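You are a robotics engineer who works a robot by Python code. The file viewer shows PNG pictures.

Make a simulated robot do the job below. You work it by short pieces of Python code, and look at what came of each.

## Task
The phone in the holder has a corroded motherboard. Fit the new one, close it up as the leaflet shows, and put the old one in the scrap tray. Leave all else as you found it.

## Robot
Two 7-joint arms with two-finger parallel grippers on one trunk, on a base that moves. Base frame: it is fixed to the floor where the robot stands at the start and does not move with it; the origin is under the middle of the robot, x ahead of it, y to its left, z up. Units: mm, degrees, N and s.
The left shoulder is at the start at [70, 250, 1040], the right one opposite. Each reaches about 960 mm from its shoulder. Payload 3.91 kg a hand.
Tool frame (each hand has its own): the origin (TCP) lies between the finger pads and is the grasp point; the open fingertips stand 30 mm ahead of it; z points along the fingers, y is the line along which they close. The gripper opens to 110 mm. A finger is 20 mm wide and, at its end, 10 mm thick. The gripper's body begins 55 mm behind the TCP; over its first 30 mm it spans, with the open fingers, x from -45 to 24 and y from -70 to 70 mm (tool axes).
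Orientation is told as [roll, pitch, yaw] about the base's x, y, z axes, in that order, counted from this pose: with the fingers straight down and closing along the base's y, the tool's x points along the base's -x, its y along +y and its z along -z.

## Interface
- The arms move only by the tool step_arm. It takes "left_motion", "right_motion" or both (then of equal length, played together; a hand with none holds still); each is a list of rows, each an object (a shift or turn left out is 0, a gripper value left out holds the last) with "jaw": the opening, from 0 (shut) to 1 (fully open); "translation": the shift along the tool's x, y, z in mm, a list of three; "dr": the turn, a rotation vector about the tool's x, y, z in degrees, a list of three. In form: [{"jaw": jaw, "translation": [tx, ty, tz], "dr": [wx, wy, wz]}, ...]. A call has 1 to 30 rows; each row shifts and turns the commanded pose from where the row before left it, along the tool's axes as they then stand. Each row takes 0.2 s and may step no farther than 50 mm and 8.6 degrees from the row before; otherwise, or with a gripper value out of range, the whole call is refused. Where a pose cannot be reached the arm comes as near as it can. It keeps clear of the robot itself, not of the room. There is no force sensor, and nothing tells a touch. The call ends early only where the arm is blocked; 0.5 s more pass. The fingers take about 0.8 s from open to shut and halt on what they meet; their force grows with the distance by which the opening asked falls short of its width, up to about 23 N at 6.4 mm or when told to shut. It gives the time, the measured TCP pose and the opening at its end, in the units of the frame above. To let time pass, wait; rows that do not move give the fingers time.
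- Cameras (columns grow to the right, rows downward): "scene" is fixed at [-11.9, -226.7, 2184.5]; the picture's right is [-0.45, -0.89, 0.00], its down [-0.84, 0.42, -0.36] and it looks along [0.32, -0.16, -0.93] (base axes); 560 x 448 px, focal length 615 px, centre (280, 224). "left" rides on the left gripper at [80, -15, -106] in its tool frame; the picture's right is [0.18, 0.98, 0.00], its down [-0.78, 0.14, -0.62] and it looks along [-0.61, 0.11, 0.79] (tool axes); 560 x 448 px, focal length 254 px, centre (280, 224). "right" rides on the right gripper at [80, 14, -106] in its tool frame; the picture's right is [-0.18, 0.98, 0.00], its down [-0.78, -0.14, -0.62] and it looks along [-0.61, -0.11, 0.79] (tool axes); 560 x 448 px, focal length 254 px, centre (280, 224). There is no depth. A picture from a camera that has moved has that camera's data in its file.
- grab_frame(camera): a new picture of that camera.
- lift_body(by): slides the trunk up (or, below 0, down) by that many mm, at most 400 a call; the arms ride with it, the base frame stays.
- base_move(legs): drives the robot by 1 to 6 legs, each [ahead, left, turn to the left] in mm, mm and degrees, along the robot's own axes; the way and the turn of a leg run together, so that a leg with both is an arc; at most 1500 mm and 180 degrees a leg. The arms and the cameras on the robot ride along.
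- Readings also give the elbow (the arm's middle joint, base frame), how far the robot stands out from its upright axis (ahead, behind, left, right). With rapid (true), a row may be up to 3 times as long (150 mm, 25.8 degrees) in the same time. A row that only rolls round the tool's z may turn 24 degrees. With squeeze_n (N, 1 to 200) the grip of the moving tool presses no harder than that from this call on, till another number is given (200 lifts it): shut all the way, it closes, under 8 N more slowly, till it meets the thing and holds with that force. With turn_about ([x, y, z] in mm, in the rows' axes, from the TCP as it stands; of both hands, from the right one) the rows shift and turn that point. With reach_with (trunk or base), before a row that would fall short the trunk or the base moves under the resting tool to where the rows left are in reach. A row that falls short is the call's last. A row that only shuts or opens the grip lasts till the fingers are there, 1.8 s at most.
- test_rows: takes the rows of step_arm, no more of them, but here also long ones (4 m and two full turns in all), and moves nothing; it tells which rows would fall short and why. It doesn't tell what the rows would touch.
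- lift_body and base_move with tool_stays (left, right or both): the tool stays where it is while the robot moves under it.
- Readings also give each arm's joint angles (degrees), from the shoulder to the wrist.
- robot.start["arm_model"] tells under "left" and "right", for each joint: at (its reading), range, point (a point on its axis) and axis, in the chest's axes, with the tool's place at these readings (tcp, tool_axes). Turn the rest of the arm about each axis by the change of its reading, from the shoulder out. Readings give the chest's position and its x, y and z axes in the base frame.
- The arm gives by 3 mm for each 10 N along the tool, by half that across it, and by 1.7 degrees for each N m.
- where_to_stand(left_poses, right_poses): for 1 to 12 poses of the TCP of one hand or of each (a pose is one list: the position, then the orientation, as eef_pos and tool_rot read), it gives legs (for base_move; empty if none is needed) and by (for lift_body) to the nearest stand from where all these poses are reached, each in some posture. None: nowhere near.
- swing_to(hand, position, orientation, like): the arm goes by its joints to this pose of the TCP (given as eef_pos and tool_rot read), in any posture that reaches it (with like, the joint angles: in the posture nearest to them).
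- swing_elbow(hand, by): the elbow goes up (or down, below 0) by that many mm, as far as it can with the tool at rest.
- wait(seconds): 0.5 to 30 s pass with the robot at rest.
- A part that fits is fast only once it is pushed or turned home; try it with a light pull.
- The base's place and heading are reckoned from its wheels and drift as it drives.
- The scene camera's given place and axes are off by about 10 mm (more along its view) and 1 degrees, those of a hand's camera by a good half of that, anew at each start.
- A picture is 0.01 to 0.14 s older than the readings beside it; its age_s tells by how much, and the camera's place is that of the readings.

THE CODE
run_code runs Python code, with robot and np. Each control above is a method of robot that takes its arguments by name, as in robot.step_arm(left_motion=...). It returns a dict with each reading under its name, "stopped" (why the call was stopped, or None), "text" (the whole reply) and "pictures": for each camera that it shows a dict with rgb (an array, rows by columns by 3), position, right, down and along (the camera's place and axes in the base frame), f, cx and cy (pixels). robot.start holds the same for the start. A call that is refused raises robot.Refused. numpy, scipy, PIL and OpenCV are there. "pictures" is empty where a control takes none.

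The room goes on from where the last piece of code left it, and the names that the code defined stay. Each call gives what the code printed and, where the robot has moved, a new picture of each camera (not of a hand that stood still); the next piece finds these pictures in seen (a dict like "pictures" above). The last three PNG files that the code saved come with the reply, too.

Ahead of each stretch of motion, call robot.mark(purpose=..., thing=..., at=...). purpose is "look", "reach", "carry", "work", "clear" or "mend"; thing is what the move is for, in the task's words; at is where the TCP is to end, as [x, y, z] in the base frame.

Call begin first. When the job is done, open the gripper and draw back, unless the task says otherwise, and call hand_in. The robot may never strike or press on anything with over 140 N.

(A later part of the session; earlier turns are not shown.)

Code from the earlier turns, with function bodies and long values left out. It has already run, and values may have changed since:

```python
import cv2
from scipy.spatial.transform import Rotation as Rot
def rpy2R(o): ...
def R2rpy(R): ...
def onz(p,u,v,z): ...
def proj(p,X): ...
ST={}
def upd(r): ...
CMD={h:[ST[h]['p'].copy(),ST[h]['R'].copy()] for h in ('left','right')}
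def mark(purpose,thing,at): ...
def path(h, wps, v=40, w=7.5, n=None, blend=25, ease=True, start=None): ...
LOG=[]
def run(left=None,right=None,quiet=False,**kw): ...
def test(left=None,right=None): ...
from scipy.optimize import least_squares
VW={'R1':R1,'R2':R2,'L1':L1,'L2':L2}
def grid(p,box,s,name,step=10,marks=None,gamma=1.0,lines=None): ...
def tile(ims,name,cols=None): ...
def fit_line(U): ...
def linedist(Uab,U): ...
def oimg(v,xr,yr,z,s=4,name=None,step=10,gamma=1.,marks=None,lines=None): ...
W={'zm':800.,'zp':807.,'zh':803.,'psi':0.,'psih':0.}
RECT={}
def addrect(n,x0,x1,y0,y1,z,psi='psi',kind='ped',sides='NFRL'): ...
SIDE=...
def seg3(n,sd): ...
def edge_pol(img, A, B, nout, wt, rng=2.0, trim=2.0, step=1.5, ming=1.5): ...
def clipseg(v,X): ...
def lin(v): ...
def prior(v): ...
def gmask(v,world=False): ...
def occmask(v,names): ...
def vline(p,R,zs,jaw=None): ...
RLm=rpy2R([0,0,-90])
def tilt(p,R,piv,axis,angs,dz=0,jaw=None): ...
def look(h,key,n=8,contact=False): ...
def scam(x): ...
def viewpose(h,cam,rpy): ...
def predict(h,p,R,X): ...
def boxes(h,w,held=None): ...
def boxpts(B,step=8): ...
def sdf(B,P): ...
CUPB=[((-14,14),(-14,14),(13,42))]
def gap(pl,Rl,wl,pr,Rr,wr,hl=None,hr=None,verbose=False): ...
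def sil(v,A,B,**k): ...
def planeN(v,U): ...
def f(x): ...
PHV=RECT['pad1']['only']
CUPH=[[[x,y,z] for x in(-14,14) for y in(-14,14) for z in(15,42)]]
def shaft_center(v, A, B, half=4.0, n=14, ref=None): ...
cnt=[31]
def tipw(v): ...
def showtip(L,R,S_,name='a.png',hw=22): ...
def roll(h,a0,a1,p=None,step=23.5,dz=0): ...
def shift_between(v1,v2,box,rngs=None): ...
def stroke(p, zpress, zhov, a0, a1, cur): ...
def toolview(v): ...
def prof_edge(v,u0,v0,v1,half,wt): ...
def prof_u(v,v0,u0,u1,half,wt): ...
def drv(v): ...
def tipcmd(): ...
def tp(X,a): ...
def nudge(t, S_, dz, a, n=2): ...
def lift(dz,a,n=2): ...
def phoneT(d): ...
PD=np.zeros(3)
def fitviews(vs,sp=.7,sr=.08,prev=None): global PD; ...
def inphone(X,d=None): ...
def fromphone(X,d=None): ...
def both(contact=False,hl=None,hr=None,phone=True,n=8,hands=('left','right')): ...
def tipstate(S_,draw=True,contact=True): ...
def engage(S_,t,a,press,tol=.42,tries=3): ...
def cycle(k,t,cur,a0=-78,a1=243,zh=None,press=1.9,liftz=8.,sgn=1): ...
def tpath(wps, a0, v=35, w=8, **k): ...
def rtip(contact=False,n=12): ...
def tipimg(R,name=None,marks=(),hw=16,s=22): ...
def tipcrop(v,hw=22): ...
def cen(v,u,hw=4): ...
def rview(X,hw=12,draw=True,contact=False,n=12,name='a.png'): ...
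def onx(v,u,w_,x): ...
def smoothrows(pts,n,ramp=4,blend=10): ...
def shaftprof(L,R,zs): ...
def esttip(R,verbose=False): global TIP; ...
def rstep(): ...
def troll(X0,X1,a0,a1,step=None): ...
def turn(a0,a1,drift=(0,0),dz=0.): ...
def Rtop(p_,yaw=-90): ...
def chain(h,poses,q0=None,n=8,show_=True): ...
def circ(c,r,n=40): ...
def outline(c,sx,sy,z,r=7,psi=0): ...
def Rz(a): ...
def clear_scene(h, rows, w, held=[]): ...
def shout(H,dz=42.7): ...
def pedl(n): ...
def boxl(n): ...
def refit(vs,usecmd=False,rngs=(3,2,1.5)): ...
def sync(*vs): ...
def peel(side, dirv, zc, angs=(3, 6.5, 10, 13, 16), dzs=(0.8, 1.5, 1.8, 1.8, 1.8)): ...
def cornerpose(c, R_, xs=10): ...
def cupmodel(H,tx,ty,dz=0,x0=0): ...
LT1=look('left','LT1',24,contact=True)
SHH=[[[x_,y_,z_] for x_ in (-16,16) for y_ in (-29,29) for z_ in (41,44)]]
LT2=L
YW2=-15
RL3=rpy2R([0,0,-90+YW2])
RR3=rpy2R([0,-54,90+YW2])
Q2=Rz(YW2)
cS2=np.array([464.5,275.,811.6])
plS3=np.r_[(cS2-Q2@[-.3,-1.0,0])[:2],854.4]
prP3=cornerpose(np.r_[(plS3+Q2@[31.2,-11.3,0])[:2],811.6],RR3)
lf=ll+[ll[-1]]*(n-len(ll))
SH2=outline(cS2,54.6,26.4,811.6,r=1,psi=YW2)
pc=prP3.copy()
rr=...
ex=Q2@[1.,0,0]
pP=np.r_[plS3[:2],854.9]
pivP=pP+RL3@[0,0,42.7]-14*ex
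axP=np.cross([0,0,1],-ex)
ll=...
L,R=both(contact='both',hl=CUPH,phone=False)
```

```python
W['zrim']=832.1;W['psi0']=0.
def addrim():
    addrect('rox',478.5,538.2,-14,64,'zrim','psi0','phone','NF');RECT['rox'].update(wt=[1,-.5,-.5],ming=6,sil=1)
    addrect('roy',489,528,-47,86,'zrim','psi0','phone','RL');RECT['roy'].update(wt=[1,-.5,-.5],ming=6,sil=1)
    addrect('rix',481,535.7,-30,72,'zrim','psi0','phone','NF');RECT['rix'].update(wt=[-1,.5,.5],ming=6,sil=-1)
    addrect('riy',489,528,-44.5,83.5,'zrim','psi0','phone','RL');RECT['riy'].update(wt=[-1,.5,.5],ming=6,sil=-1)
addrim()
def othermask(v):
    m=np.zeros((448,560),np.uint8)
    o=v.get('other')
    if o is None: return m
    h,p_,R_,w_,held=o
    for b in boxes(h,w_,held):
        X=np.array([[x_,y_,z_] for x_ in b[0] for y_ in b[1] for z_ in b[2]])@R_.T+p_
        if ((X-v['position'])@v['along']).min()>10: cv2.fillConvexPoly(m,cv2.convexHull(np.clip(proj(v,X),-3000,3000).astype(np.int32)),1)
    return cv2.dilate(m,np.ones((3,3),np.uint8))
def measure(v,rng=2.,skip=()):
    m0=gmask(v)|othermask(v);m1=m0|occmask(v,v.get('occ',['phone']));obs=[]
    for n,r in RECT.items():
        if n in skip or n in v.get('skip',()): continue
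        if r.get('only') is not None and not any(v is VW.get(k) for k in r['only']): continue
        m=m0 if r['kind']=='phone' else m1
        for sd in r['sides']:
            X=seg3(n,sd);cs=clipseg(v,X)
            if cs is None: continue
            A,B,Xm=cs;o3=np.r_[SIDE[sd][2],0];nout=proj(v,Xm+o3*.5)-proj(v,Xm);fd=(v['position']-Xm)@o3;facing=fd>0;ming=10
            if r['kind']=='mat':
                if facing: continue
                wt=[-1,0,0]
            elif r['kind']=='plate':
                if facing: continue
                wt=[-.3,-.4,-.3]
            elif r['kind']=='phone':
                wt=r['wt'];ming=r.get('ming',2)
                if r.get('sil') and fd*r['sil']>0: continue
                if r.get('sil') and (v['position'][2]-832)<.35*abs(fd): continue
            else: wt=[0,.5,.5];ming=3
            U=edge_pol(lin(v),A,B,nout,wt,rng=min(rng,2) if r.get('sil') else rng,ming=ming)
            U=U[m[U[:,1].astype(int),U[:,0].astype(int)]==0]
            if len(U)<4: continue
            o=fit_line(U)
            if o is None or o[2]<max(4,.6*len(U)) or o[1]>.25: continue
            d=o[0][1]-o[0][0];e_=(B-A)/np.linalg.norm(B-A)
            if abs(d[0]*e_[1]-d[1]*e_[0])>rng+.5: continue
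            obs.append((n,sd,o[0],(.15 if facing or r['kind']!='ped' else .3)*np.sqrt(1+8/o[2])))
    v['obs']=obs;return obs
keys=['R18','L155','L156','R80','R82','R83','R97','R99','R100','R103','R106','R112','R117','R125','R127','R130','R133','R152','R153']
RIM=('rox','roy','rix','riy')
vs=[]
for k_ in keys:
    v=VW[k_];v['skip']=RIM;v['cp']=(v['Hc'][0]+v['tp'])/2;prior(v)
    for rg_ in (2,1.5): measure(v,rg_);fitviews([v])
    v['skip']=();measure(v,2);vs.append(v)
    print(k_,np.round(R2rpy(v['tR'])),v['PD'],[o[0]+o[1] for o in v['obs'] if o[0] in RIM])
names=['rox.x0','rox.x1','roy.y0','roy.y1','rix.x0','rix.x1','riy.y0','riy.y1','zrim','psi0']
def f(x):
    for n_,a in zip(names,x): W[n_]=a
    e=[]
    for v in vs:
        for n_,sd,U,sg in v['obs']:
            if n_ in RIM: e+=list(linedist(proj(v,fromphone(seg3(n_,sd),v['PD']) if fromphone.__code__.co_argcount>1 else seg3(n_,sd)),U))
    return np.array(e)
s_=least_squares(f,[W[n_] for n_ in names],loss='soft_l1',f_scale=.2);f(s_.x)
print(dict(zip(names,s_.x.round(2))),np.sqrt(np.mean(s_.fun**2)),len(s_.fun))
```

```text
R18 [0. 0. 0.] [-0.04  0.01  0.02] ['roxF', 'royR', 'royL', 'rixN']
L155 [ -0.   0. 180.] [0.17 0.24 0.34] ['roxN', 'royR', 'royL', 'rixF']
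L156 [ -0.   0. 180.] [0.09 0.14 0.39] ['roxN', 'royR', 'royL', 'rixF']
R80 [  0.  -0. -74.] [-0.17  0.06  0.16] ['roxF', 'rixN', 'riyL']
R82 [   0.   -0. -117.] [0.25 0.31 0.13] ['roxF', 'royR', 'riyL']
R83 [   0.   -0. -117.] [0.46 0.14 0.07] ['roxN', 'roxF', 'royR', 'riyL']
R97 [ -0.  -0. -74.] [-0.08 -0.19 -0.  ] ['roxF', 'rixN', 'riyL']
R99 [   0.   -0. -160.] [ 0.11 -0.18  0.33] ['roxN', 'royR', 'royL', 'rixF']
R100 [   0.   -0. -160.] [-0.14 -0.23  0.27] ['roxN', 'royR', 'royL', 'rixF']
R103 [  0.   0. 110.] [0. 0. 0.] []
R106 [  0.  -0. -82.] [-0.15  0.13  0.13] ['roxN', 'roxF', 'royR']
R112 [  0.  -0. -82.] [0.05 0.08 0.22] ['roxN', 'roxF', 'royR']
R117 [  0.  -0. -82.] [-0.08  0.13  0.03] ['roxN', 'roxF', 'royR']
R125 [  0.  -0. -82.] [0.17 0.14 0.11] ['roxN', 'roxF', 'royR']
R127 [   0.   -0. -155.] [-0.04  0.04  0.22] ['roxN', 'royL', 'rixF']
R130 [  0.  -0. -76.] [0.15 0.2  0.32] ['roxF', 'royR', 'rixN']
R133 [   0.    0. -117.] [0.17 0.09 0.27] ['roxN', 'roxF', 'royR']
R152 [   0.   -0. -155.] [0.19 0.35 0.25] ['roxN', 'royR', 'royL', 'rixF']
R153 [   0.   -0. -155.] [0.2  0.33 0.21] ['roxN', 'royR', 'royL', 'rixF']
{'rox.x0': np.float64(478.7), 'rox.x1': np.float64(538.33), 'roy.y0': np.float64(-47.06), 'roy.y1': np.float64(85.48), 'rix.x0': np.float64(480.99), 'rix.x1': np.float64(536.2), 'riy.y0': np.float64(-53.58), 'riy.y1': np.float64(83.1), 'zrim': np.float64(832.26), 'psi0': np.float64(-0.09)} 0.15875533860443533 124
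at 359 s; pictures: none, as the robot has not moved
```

```python
W['riy.y0']=-44.7
for n_ in ('pad1','pad2','sh1'): RECT[n_]['only']=list(PHV)
RECT['rib']['only']=PHV
LT2['held']=CUPH+SHH
for v in (LT1,LT2):
    refit([v]);print(v['H'][0],v['PD'],[o[0]+o[1] for o in v['obs']])
def oph(v,xr,yr,z,s,**k):
    # ortho picture in the phone's own frame
    Q,q=phoneT(v['PD']);w_=dict(v)
    w_['position']=(v['position']-q)@Q
    for a in ('right','down','along'): w_[a]=v[a]@Q
    return oimg(w_,xr,yr,z,s,**k)
tile([oph(LT1,(474,542),(30,70),829.5,16,gamma=.75),oph(LT2,(474,542),(30,88),829.5,16,gamma=.75)],'a.png')
RH2=rpy2R([0,-54,90]);pH3=cornerpose([508.5,-4,824.2],RH2);print(pH3)
for yy in (10,14,18): print(yy,gap(np.array([498.4,yy,860.]),RLm,12,pH3,RH2,59,[],[],True))
print(gap(np.array([505,13,872.7]),RLm,19,pH3,RH2,59,CUPB,[],True))
```

```text
[509.36 -29.8  880.3 ] [ 0.23 -0.    0.04] ['matRF', 'plateN', 'plateF', 'roxN', 'roxF']
[505.06  14.78 896.6 ] [0.2  0.57 0.05] ['plateN', 'plateF', 'plateL', 'roxN', 'roxF', 'royR', 'riyL']
[508.5  -22.39 849.92]
gap 3.4 at [482.  -0. 842.] right box 0
10 3.3999999999999737
gap 3.4 at [482.   4. 842.] right box 0
14 3.3999999999999737
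gap 3.7 at [482.   8. 842.] right box 0
18 3.6978236084456335
gap 6.5 at [486.   3. 843.] right box 0
6.4999999999999964
at 359 s; pictures: a.png
```

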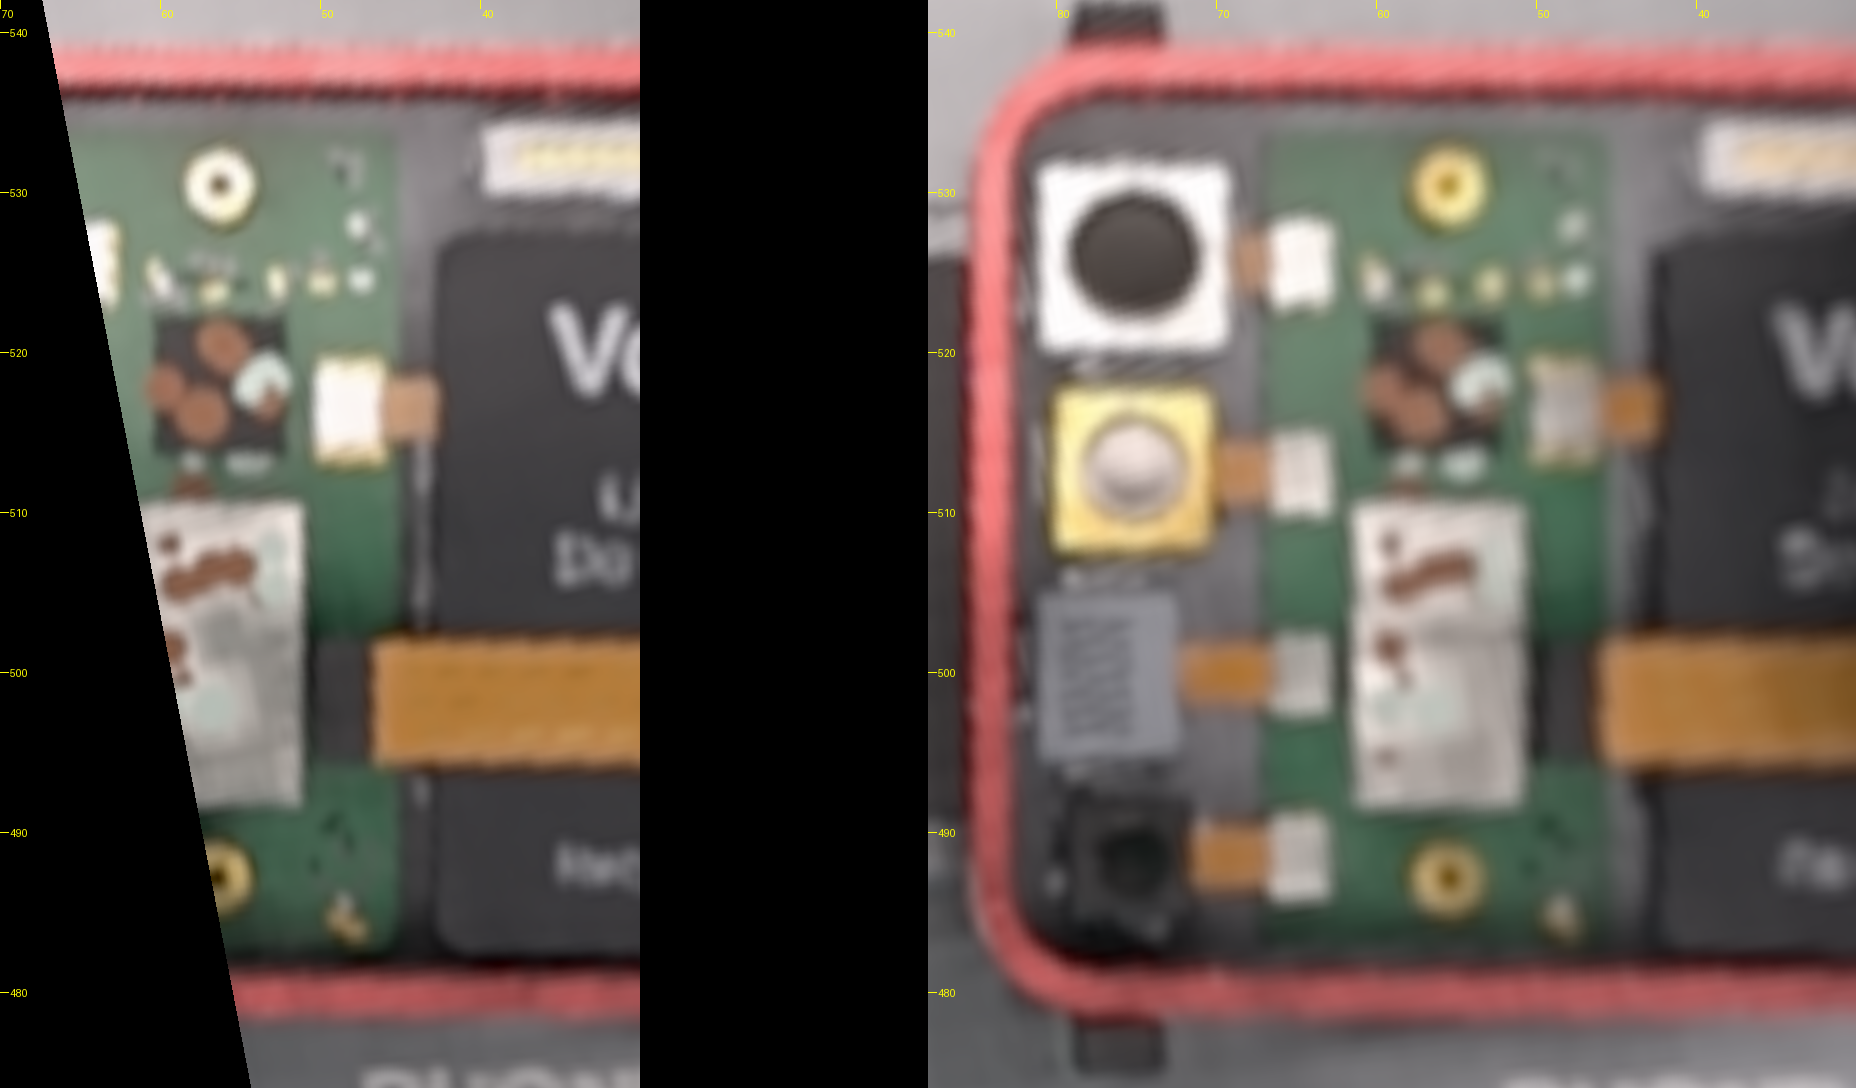

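```python
print([round(W['matL.'+s_],1) for s_ in ('x0','x1','y0','y1')])
CUPP=np.array([506.,168.,847.5])
p0=CMD['right'][0]
rr=[(p0+[0,0,5],RR3,None),(p0+[0,-1,12],RR3,None)]
rr+=path('right',[(np.array([488,195,885.]),rpy2R([0,-54,80]),72),(np.array([505,-20,895.]),RH2),(pH3+[0,-10,18],RH2),(pH3+[0,-1,3],RH2)],v=40,w=6,blend=18,start=rr[-1][:2])
q0,Q0=CMD['left']
ll=[(q0+[0,0,3],Q0,None),(q0+[0,0,8],Q0,None),(q0+[0,0,14],Q0,None)]
ll+=path('left',[(np.array([475,250,885.]),rpy2R([10,0,-98])),(CUPP+[0,8,16],RLm),(CUPP,RLm)],v=26,w=5,blend=12,n=len(rr)-3,start=ll[-1][:2])
print(len(ll),len(rr),[round(gap(a[0],a[1],19,b[0],b[1],0 if i<3 else 72,CUPB,[])) for i,(a,b) in enumerate(zip(ll,rr))]);print(clear_scene('right',rr,72))
mark('carry','suction cup (park it on the mat)',CUPP)
run(left=ll,right=rr)
def both2(contact=False,hl=None,hr=None,n=8,bl=None,br=None,phone=False):
    cnt[0]+=1;out=[]
    for h,k_,hd in (('left','L%d'%cnt[0],hl),('right','R%d'%cnt[0],hr)):
        v=look(h,k_,n,contact=contact in (h,'both'));v['held']=hd or []
        if phone: PHV.append(k_)
        out.append(v)
    for v,o,b in ((out[0],out[1],br),(out[1],out[0],bl)): v['other']=(o['cam'],o['H'][0],o['H'][1],o['w'],b or [])
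    for rg_ in (3,2,1.5):
        for v in out: measure(v,rg_)
        fitviews(out)
    print('L',out[0]['H'][0],R2rpy(out[0]['H'][1]),len(out[0]['obs']),'R',out[1]['H'][0],R2rpy(out[1]['H'][1]),len(out[1]['obs']),'PD',PD,[o[0]+o[1] for v in out for o in v['obs'] if RECT[o[0]]['kind']=='phone'])
    return out
L,R=both2(hl=CUPH,bl=CUPB)
```

```text
[418.8, 678.2, 139.7, 404.0]
12 12 [6, 7, 12, 24, 50, 76, 91, 103, 117, 130, 136, 130]
[(38, 6), (45, 13), (53, 25), (42, 49), (24, 56), (26, 58), (28, 60), (32, 61), (34, 63), (33, 63), (9, 39), (-6, 23)]
left p [505.44 169.31 848.6 ] rpy [  0.   -0.2 -90.2] w 19.4 err [-0.56  1.31  1.1 ] [-0.2  0.  -0.2] q [ 73.  42. -93. 112.  73. -82. -19.] e [ 367.  510. 1096.]
right p [508.31 -22.31 852.9 ] rpy [ -0.2 -53.9  89.9] w 71.8 err [-0.19  1.09 -0.02] [-0.1  -0.12 -0.26] q [  73.   42. -103.  107.  110.  -24.  -49.] e [ 365. -498. 1093.]
chest [   6.13    3.55 1188.3 ] t 362.9
L [505.26 168.29 847.99] [  0.11  -0.17 -90.15] 16 R [507.6  -23.44 852.43] [ -0.03 -53.99  89.82] 5 PD [-0.04 -0.    0.16] ['roxN', 'roxF']
at 363 s; pictures: scene, right, left
```

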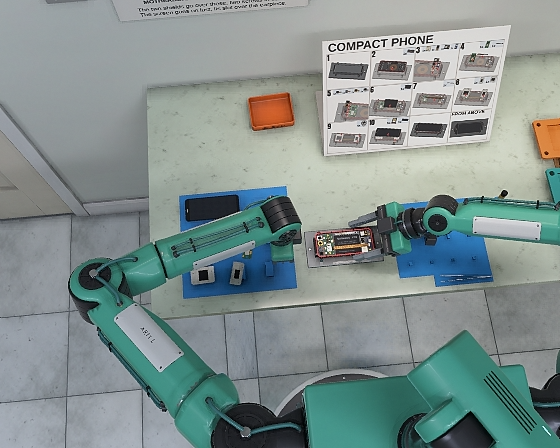

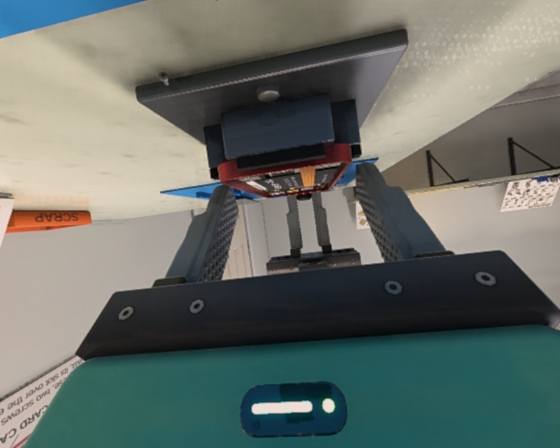

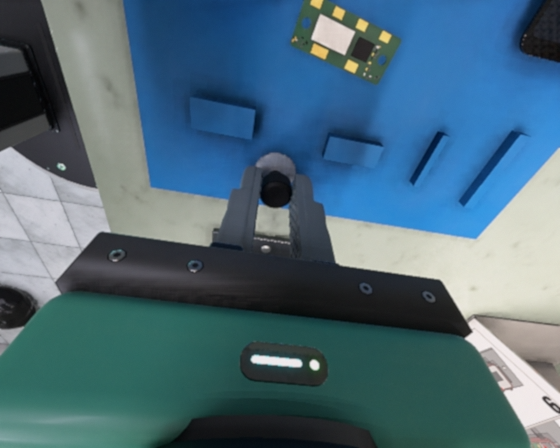

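```python
LNB=L;sync(L,R)
q=CMD['left'][0]-[0,0,.9];CUPP=q.copy()
plb=np.array([498.5,12,866.])
ll=[(q,RLm,None),(q,RLm,31),(q,RLm,None)]+path('left',[(q+[0,0,30],RLm),(np.array([501,70,888.]),RLm,11.5),(plb+[0,6,10],RLm),(plb,RLm)],v=34,blend=12,start=(q,RLm))
pH3=cornerpose([508.45,-4,824.2],RH2)
rr=[(pH3+[0,0,1],RH2,None),(pH3,RH2,0)]
mark('reach','ribbon',plb-[0,0,6])
run(left=ll,right=rr)
L,R=both2(contact='right',phone=True,n=16)
LR1=L
tile([grid(L,(235,110,335,210),8,None,10,gamma=.8),grid(R,(265,145,345,225),10,None,10,gamma=.7)],'a.png')
```

```text
left p [498.36   9.87 866.7 ] rpy [  0.2   0.2 -90.2] w 11.9 err [-0.14 -2.13  0.7 ] [ 0.2 -0.2 -0.2] q [ 74.  20. -92. 104.  74. -87.  -6.] e [ 438.  376. 1088.]
right p [507.99 -20.93 852.  ] rpy [ -0.1 -54.   89.9] w 58.4 err [-0.46  1.47  2.08] [-0.   -0.06 -0.18] q [  72.   42. -102.  107.  110.  -24.  -50.] e [ 366. -498. 1090.]
chest [   6.55    4.14 1190.3 ] t 365.5
L [498.09  11.29 866.36] [  0.09   0.16 -90.13] 7 R [508.65 -21.6  851.46] [ -0.05 -54.04  89.81] 9 PD [0.26 0.   0.18] ['ribN', 'ribF', 'roxN', 'roxF', 'ribN', 'ribF', 'roxF']
at 366 s; pictures: scene, right, left, a.png
```

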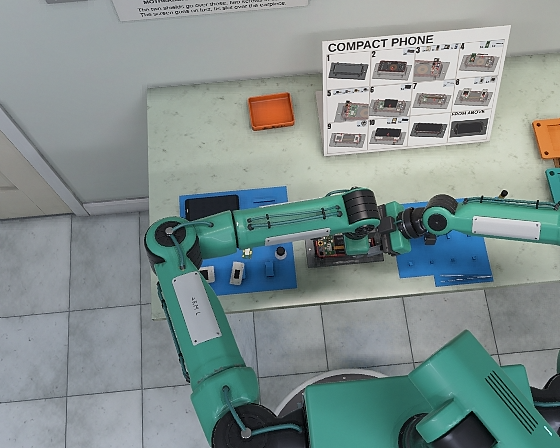

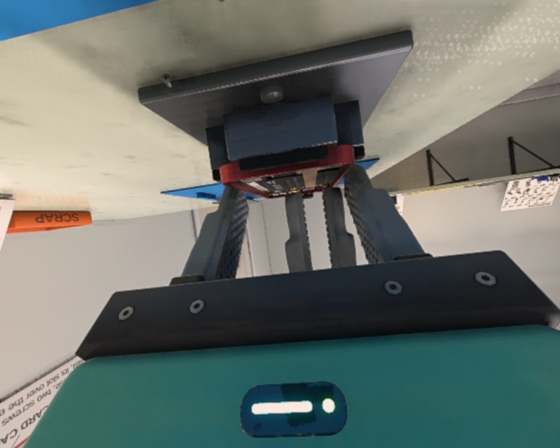

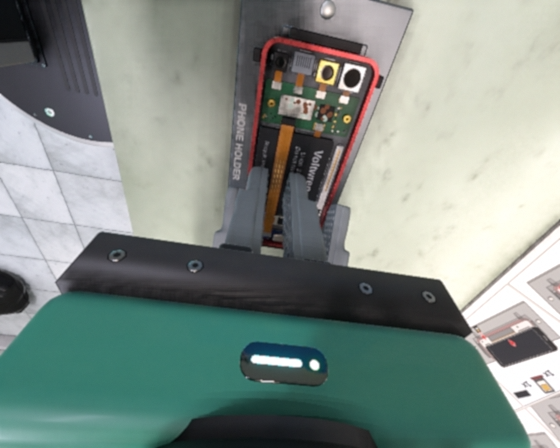

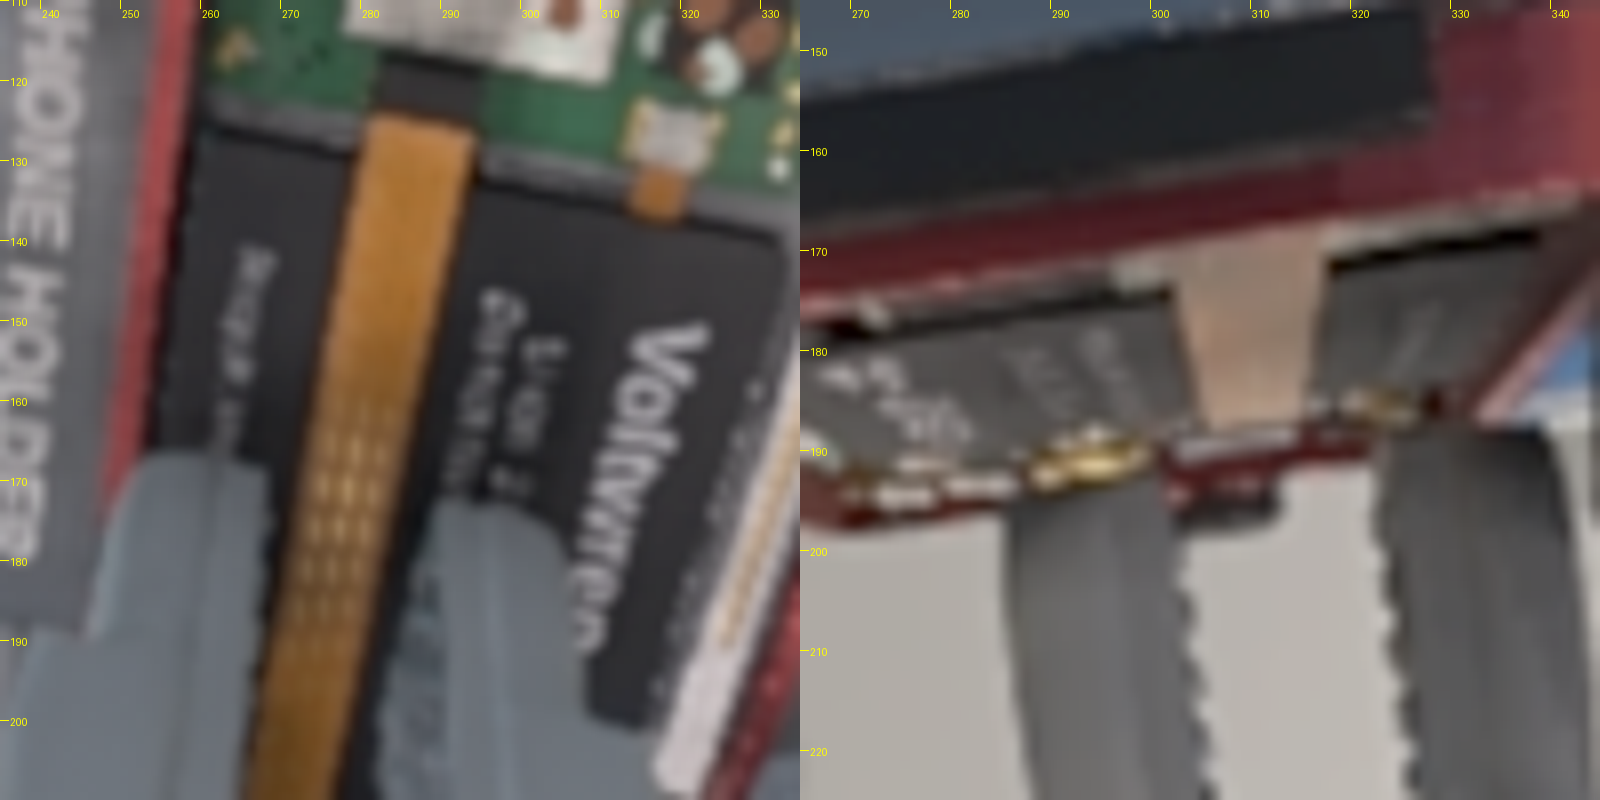

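```python
sync(L)
pl_=np.array([498.45,11.3,0])
run(left=vline(pl_,RLm,[863.5,861,859.6,858.8]))
L,R=both2(contact='both',phone=True)
tile([grid(L,(235,110,335,210),8,None,10,gamma=.8),grid(R,(265,145,345,225),10,None,10,gamma=.7)],'a.png')
```

```text
left p [498.39  11.17 859.8 ] rpy [  0.1   0.1 -90.2] w 12.0 err [-0.06 -0.13  1.  ] [ 0.1 -0.1 -0.2] q [ 74.  20. -92. 104.  73. -86.  -6.] e [ 438.  375. 1084.]
chest [   6.36    4.06 1190.3 ] t 366.5
L [498.49  11.01 859.87] [  0.07   0.07 -90.19] 7 R [508.64 -21.63 851.45] [ -0.06 -54.05  89.81] 9 PD [0.26 0.   0.1 ] ['ribN', 'ribF', 'roxN', 'roxF', 'ribN', 'ribF', 'roxF']
at 367 s; pictures: scene, left, a.png
```

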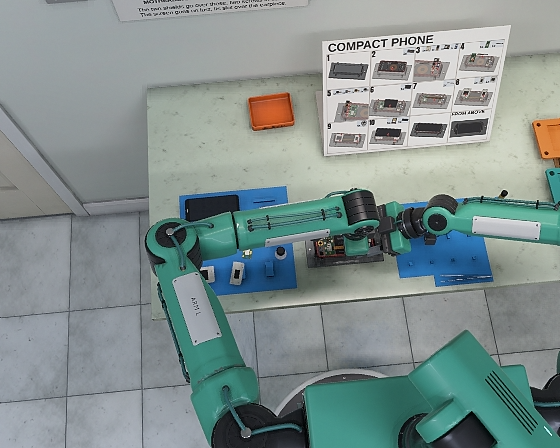

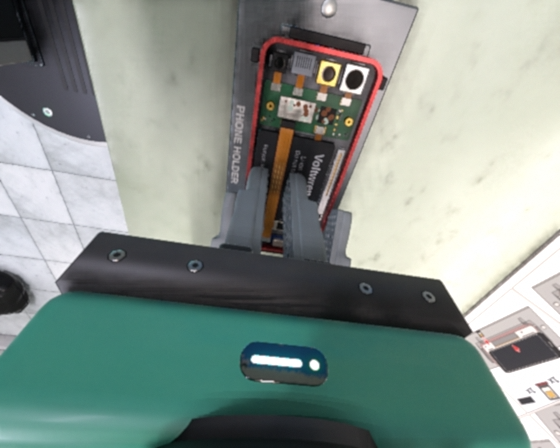

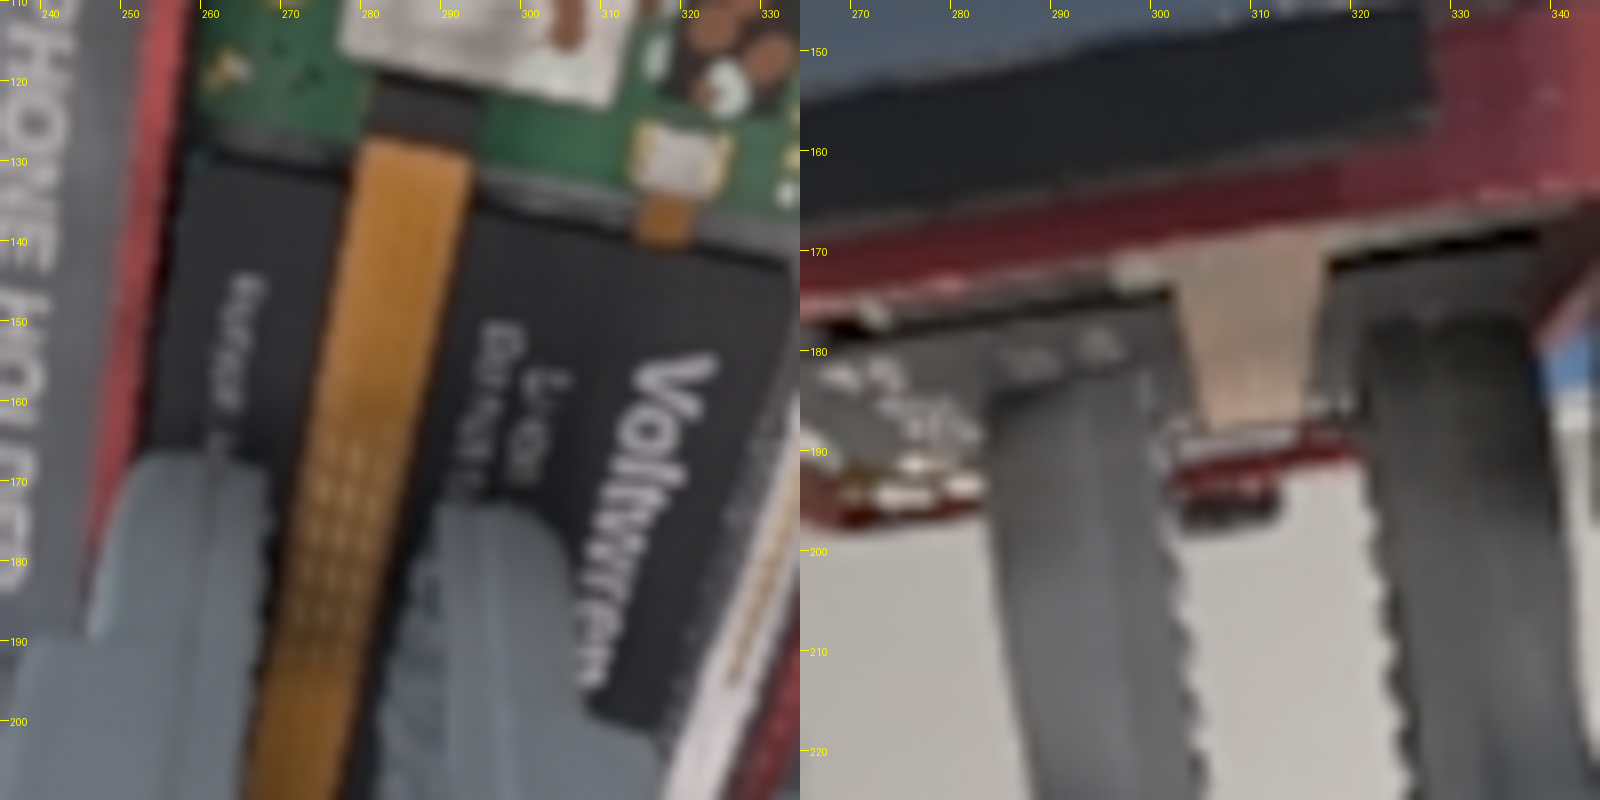

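```python
run(left=[(np.r_[pl_[:2],858.8],RLm,0)])
L,R=both2(contact='both',phone=False);LR2=L
tile([grid(L,(235,110,335,210),8,None,10,gamma=.8),grid(R,(265,145,345,225),10,None,10,gamma=.7)],'a.png')
```

```text
left p [498.19  11.41 860.3 ] rpy [  0.   -0.1 -90.3] w 0.0 err [-0.26  0.11  1.5 ] [-0.1  0.  -0.3] q [ 74.  21. -92. 104.  73. -86.  -6.] e [ 437.  376. 1085.]
chest [   6.14    4.08 1190.3 ] t 367.1
L [498.78  11.84 860.09] [ -0.01  -0.03 -90.22] 5 R [508.46 -21.67 851.46] [  0.15 -54.03  89.66] 8 PD [ 0.01 -0.   -0.05] ['roxN', 'roxF', 'roxN', 'roxF']
at 367 s; pictures: scene, left, a.png
```

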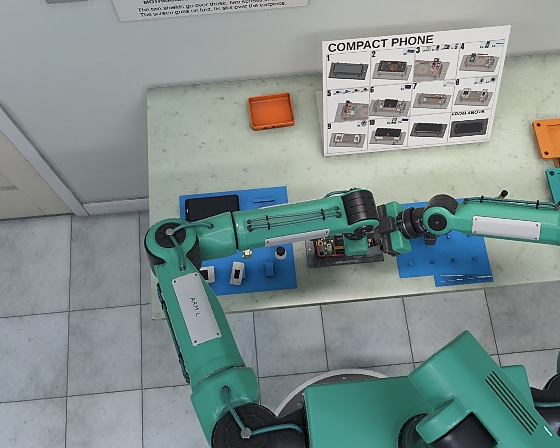

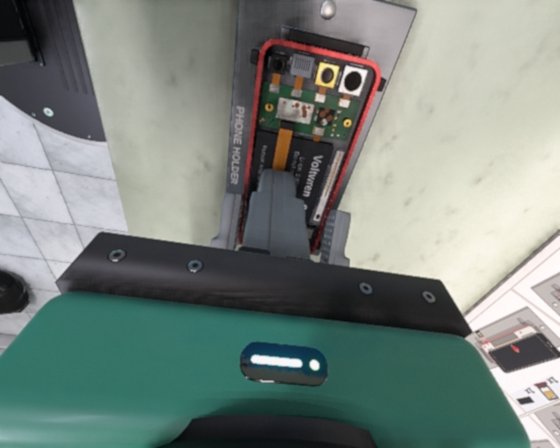

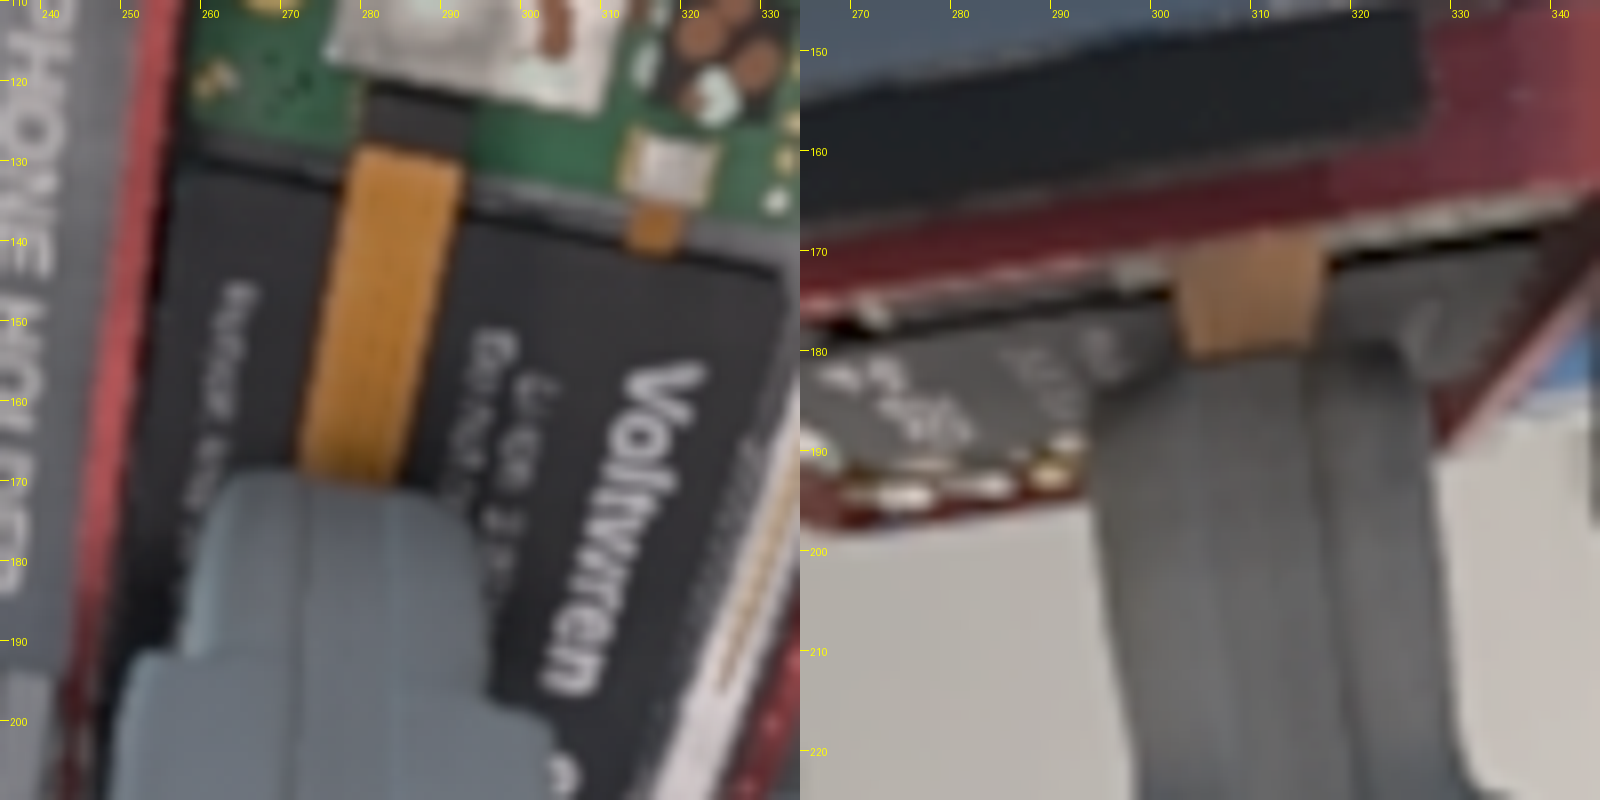

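```python
def jawonly(h,mm,**kw):
    t0=ST['t'];r=upd(robot.step_arm(**{h+'_motion':[{'jaw':mm/110}]},**kw));LOG.append(r)
    print(h,'jaw',mm,'w',ST[h]['w'],'dt',round(ST['t']-t0,2));return r
mark('clear','ribbon',[498.5,11,880])
run(left=vline(pl_,RLm,[861,866,874]),quiet=True)
r=jawonly('right',60.2);print(r['text'][:300])
r=jawonly('right',61.7);print(r['text'][:300])
```

```text
right jaw 60.2 w 60.6 dt 0.9
time_s: 369.1
left_eef_pos: [319.9, -555.0, 874.5]
left_tool_rot: [0.0, 0.0, -111.4]
left_width: 0.0
left_joint angles: [74.9, 20.7, -91.4, 104.6, 74.4, -87.2, -5.8]
left_elbow: [395.0, -191.6, 1088.6]
right_eef_pos: [317.2, -591.2, 851.0]
right_tool_rot: [-0.4, -54.0, 68.9]
right_width: 60.6
right_
right jaw 61.7 w 61.4 dt 0.9
time_s: 370.0
left_eef_pos: [319.8, -555.0, 874.5]
left_tool_rot: [0.0, 0.0, -111.4]
left_width: 0.0
left_joint angles: [74.9, 20.7, -91.4, 104.6, 74.4, -87.2, -5.8]
left_elbow: [395.0, -191.6, 1088.6]
right_eef_pos: [317.5, -591.4, 851.2]
right_tool_rot: [-0.2, -54.1, 68.8]
right_width: 61.4
right_
at 370 s; pictures: scene, right, left
```

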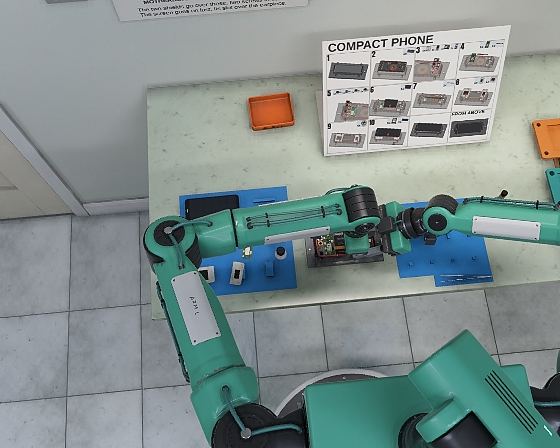

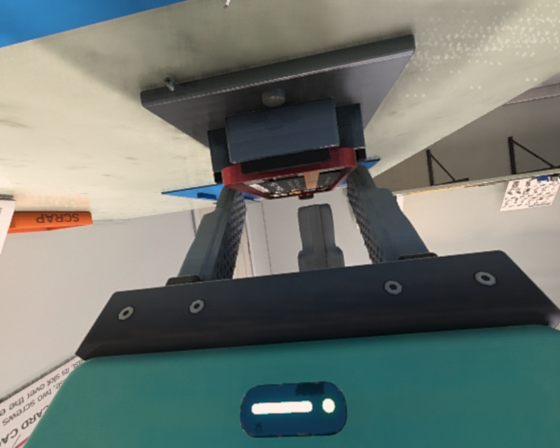

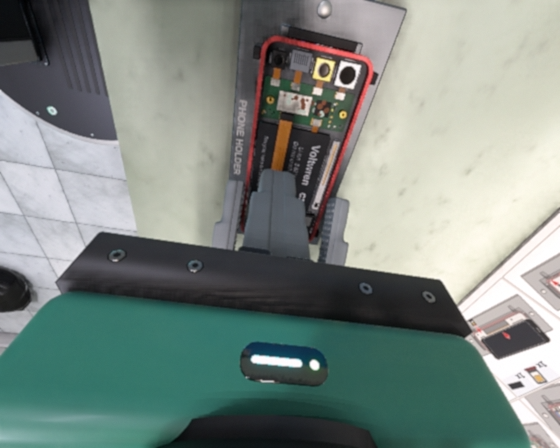

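```python
r=jawonly('right',72)
r=jawonly('left',8)
print([ (round(b['time_s']-a['time_s'],2)) for a,b in zip(LOG[-9:-1],LOG[-8:])])
vt=VW['R74'];refit([vt]);v2=VW['R152'];v3=VW['R101']
for z in (806,807.5,809,812.5):
    print(z,[np.round(onz(vt,*u,z),1) for u in ((478,149),(495.5,149),(536.5,84),(551,79))])
print(proj(vt,[413,-194,807.5]),proj(vt,[398,-193,807.5]))
grid(vt,(440,100,540,200),9,'a.png',10)
```

```text
right jaw 72 w 72.2 dt 0.6
left jaw 8 w 7.7 dt 0.6
[2.6, 1.0, 0.6, 1.1, 0.9, 0.9, 0.6, 0.6]
806 [array([ 412.2, -204.4,  806. ]), array([ 397.9, -206.9,  806. ]), array([ 401.8, -255.3,  806. ]), array([ 394.2, -259.9,  806. ])]
807.5 [array([ 413.5, -204.8,  807.5]), array([ 399.3, -207.3,  807.5]), array([ 403.1, -255.3,  807.5]), array([ 395.6, -259.8,  807.5])]
809 [array([ 414.7, -205.1,  809. ]), array([ 400.6, -207.6,  809. ]), array([ 404.5, -255.4,  809. ]), array([ 396.9, -259.8,  809. ])]
812.5 [array([ 417.6, -206. ,  812.5]), array([ 403.8, -208.5,  812.5]), array([ 407.6, -255.4,  812.5]), array([ 400.2, -259.8,  812.5])]
[470.44 161.05] [485.56 164.95]
at 371 s; pictures: scene, right, left, a.png
```

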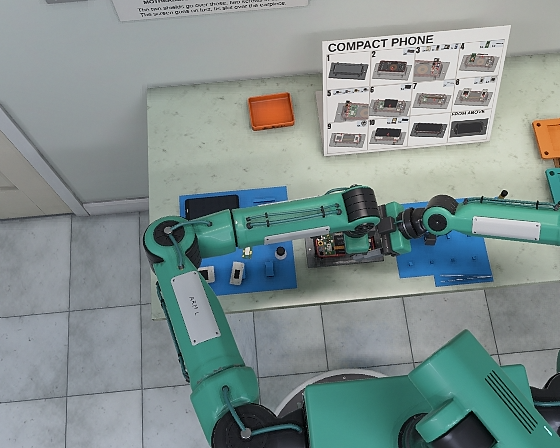

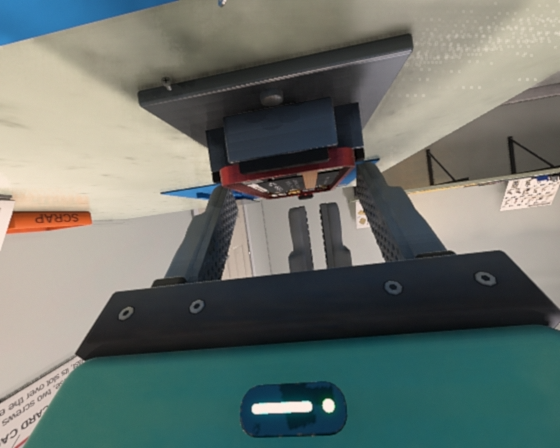

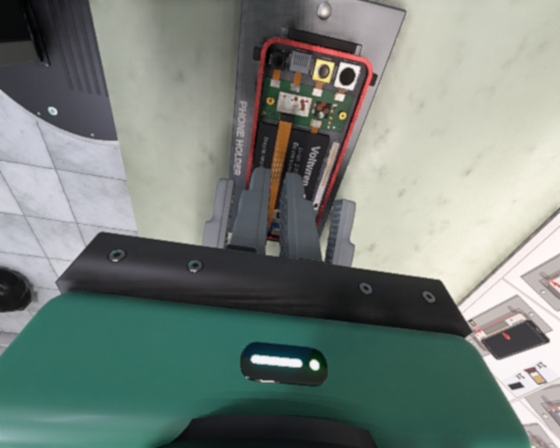

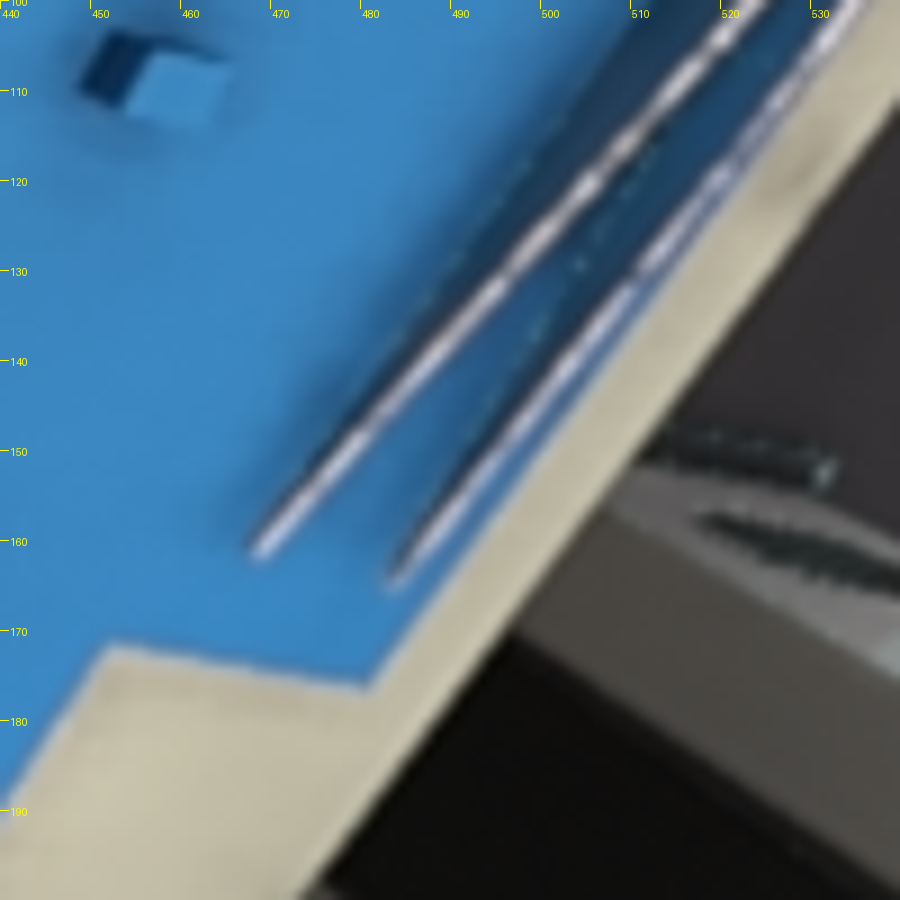

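```python
print(onz(vt,468,162,807.7),onz(vt,483.3,165,807.7))
TH=55;RTW=rpy2R([0,TH,-93.1]);dT=Rz(-3.1)@[0,1,0]
tipsT=np.array([407.4,-193.,807.8])
cornT=np.r_[(tipsT-dT*(49+6.5))[:2],803.5]
pTW=cornerpose(cornT,RTW,-10);print(pTW)
pre=pTW+[0,-4,26]
def rollz(R_,a): return R_@Rot.from_euler('z',a,degrees=True).as_matrix()
p0=CMD['right'][0]
rel=np.degrees(Rot.from_matrix(RH2.T@RTW).as_rotvec());print(rel)
r1=path('right',[(p0+[0,-8,28],RH2),(np.array([470,-130,895.]),rollz(RH2,40),26),(pre+[4,10,22],rollz(RTW,-100))],v=32,w=8.3,blend=14)
r1+=[(pre+[4,10,22],rollz(RTW,a),None) for a in (-77,-54,-31)]
r1+=path('right',[(pre,RTW)],v=10,w=8.3,ease=False,start=r1[-1][:2])
RHL=rpy2R([0,-54,-90]);pHL=cornerpose([508.45,61,824.2],RHL);print(pHL)
l1=path('left',[(np.array([503,45,895.]),rpy2R([0,-20,-90]),72),(pHL+[0,4,32],RHL),(pHL+[0,1,4],RHL)],v=20,w=6,blend=12)
n=max(len(l1),len(r1));lf=l1+[l1[-1]]*(n-len(l1));rf=r1+[r1[-1]]*(n-len(r1))
print(len(l1),len(r1),[round(gap(a[0],a[1],8 if i<1 else 72,b[0],b[1],72,[],[])) for i,(a,b) in enumerate(zip(lf,rf))][:8]);print(clear_scene('right',r1,72));print(clear_scene('left',l1,72))
test(right=r1);test(left=l1)
chain('right',[(a[0],a[1]) for a in r1[3::4]]+[(pTW,RTW)],n=4)
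```

```text
[ 414.67 -192.91  807.7 ] [ 400.06 -192.68  807.7 ]
[ 403.38 -267.23  828.9 ]
[   1.55    3.92 -178.15]
[508.45  79.39 849.92]
12 19 [13, 24, 48, 71, 95, 118, 144, 172]
[(6, 35), (18, 50), (16, 48), (99, 47), (99, 46), (99, 46), (99, 42), (99, 36), (99, 30), (99, 25), (99, 21), (99, 20), (99, 20), (99, 23), (99, 36), (99, 54), (99, 47), (99, 38), (99, 28)]
[(13, 45), (18, 50), (24, 56), (28, 60), (28, 60), (26, 58), (25, 57), (24, 56), (23, 55), (20, 49), (4, 33), (-5, 24)]
every row is in reach
every row is in reach
[488. -82. 887.] [ 26. -49.  57.] q [  76.   52. -103.  113.  117.  -28.  -36.] err 0.0 elbow [ 327. -546. 1122.] wrist [ 488. -236.  999.]
[ 450. -172.  889.] [ 48. -29.  23.] q [  77.   66. -106.  119.  128.  -31.  -20.] err 0.0 elbow [ 246. -602. 1144.] wrist [ 447. -327. 1000.]
[ 407. -261.  877.] [55. -8.  3.] q [  75.   80. -109.  120.  137.  -36.  -10.] err 0.0 elbow [ 157. -635. 1163.] wrist [ 399. -417.  986.]
[ 406. -264.  871.] [ 29.  49. -56.] q [  83.   79. -119.  119.  140.  -35.   63.] err 0.0 elbow [ 163. -634. 1171.] wrist [ 398. -419.  980.]
[ 403. -267.  829.] [  0.  55. -93.] q [  80.   76. -123.  115.  147.  -32.   77.] err 0.0 elbow [ 183. -628. 1162.] wrist [ 395. -423.  938.]
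at 371 s; pictures: scene
```

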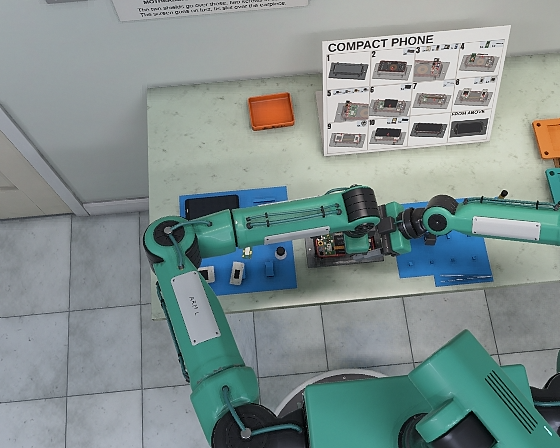

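```python
def clear_driver(rows,w=26,held=[]):
    out=[]
    for p_,R_,*_ in rows:
        P=np.array([[563.4,-345.1,z] for z in np.arange(805,910,5.)]);out.append(round(sdf(boxes('right',w,held),(P-p_)@R_).min()-12))
    return out
cd=clear_driver(r1);print(cd)
assert min(cd)>10
mark('reach','tweezers',pTW)
run(left=l1,right=r1)
RECT['rib']['only']=PHV
L,R=both2(n=16);RT0=R
tile([grid(R,(230,100,350,260),5,None,10),oimg(R,(385,430),(-290,-180),807.7,s=9).rotate(90,expand=True)],'a.png')
```

```text
[97, 92, 79, 73, 75, 82, 73, 57, 45, 57, 77, 91, 99, 80, 61, 62, 67, 74, 78]
left p [509.84  80.11 853.8 ] rpy [  0.  -53.9 -90.2] w 72.1 err [ 1.39 -0.28 -0.12] [ 0.1 -0.  -0.2] q [ 49.  47. -72. 107. 100. -44. -52.] e [ 295.  532. 1004.]
right p [ 403.21 -271.87  856.9 ] rpy [  0.2  54.8 -93.1] w 26.3 err [-0.17 -0.64  2.  ] [-0.21 -0.1  -0.16] q [  81.   79. -119.  118.  141.  -34.   84.] e [ 161. -637. 1171.]
chest [   5.21    3.72 1190.3 ] t 375.4
L [509.31  79.82 853.47] [  0.02 -54.01 -90.18] 5 R [ 403.93 -270.38  857.44] [  0.2   54.91 -93.01] 11 PD [ 0.27 -0.   -0.02] ['roxN', 'roxF']
at 375 s; pictures: scene, right, left, a.png
```

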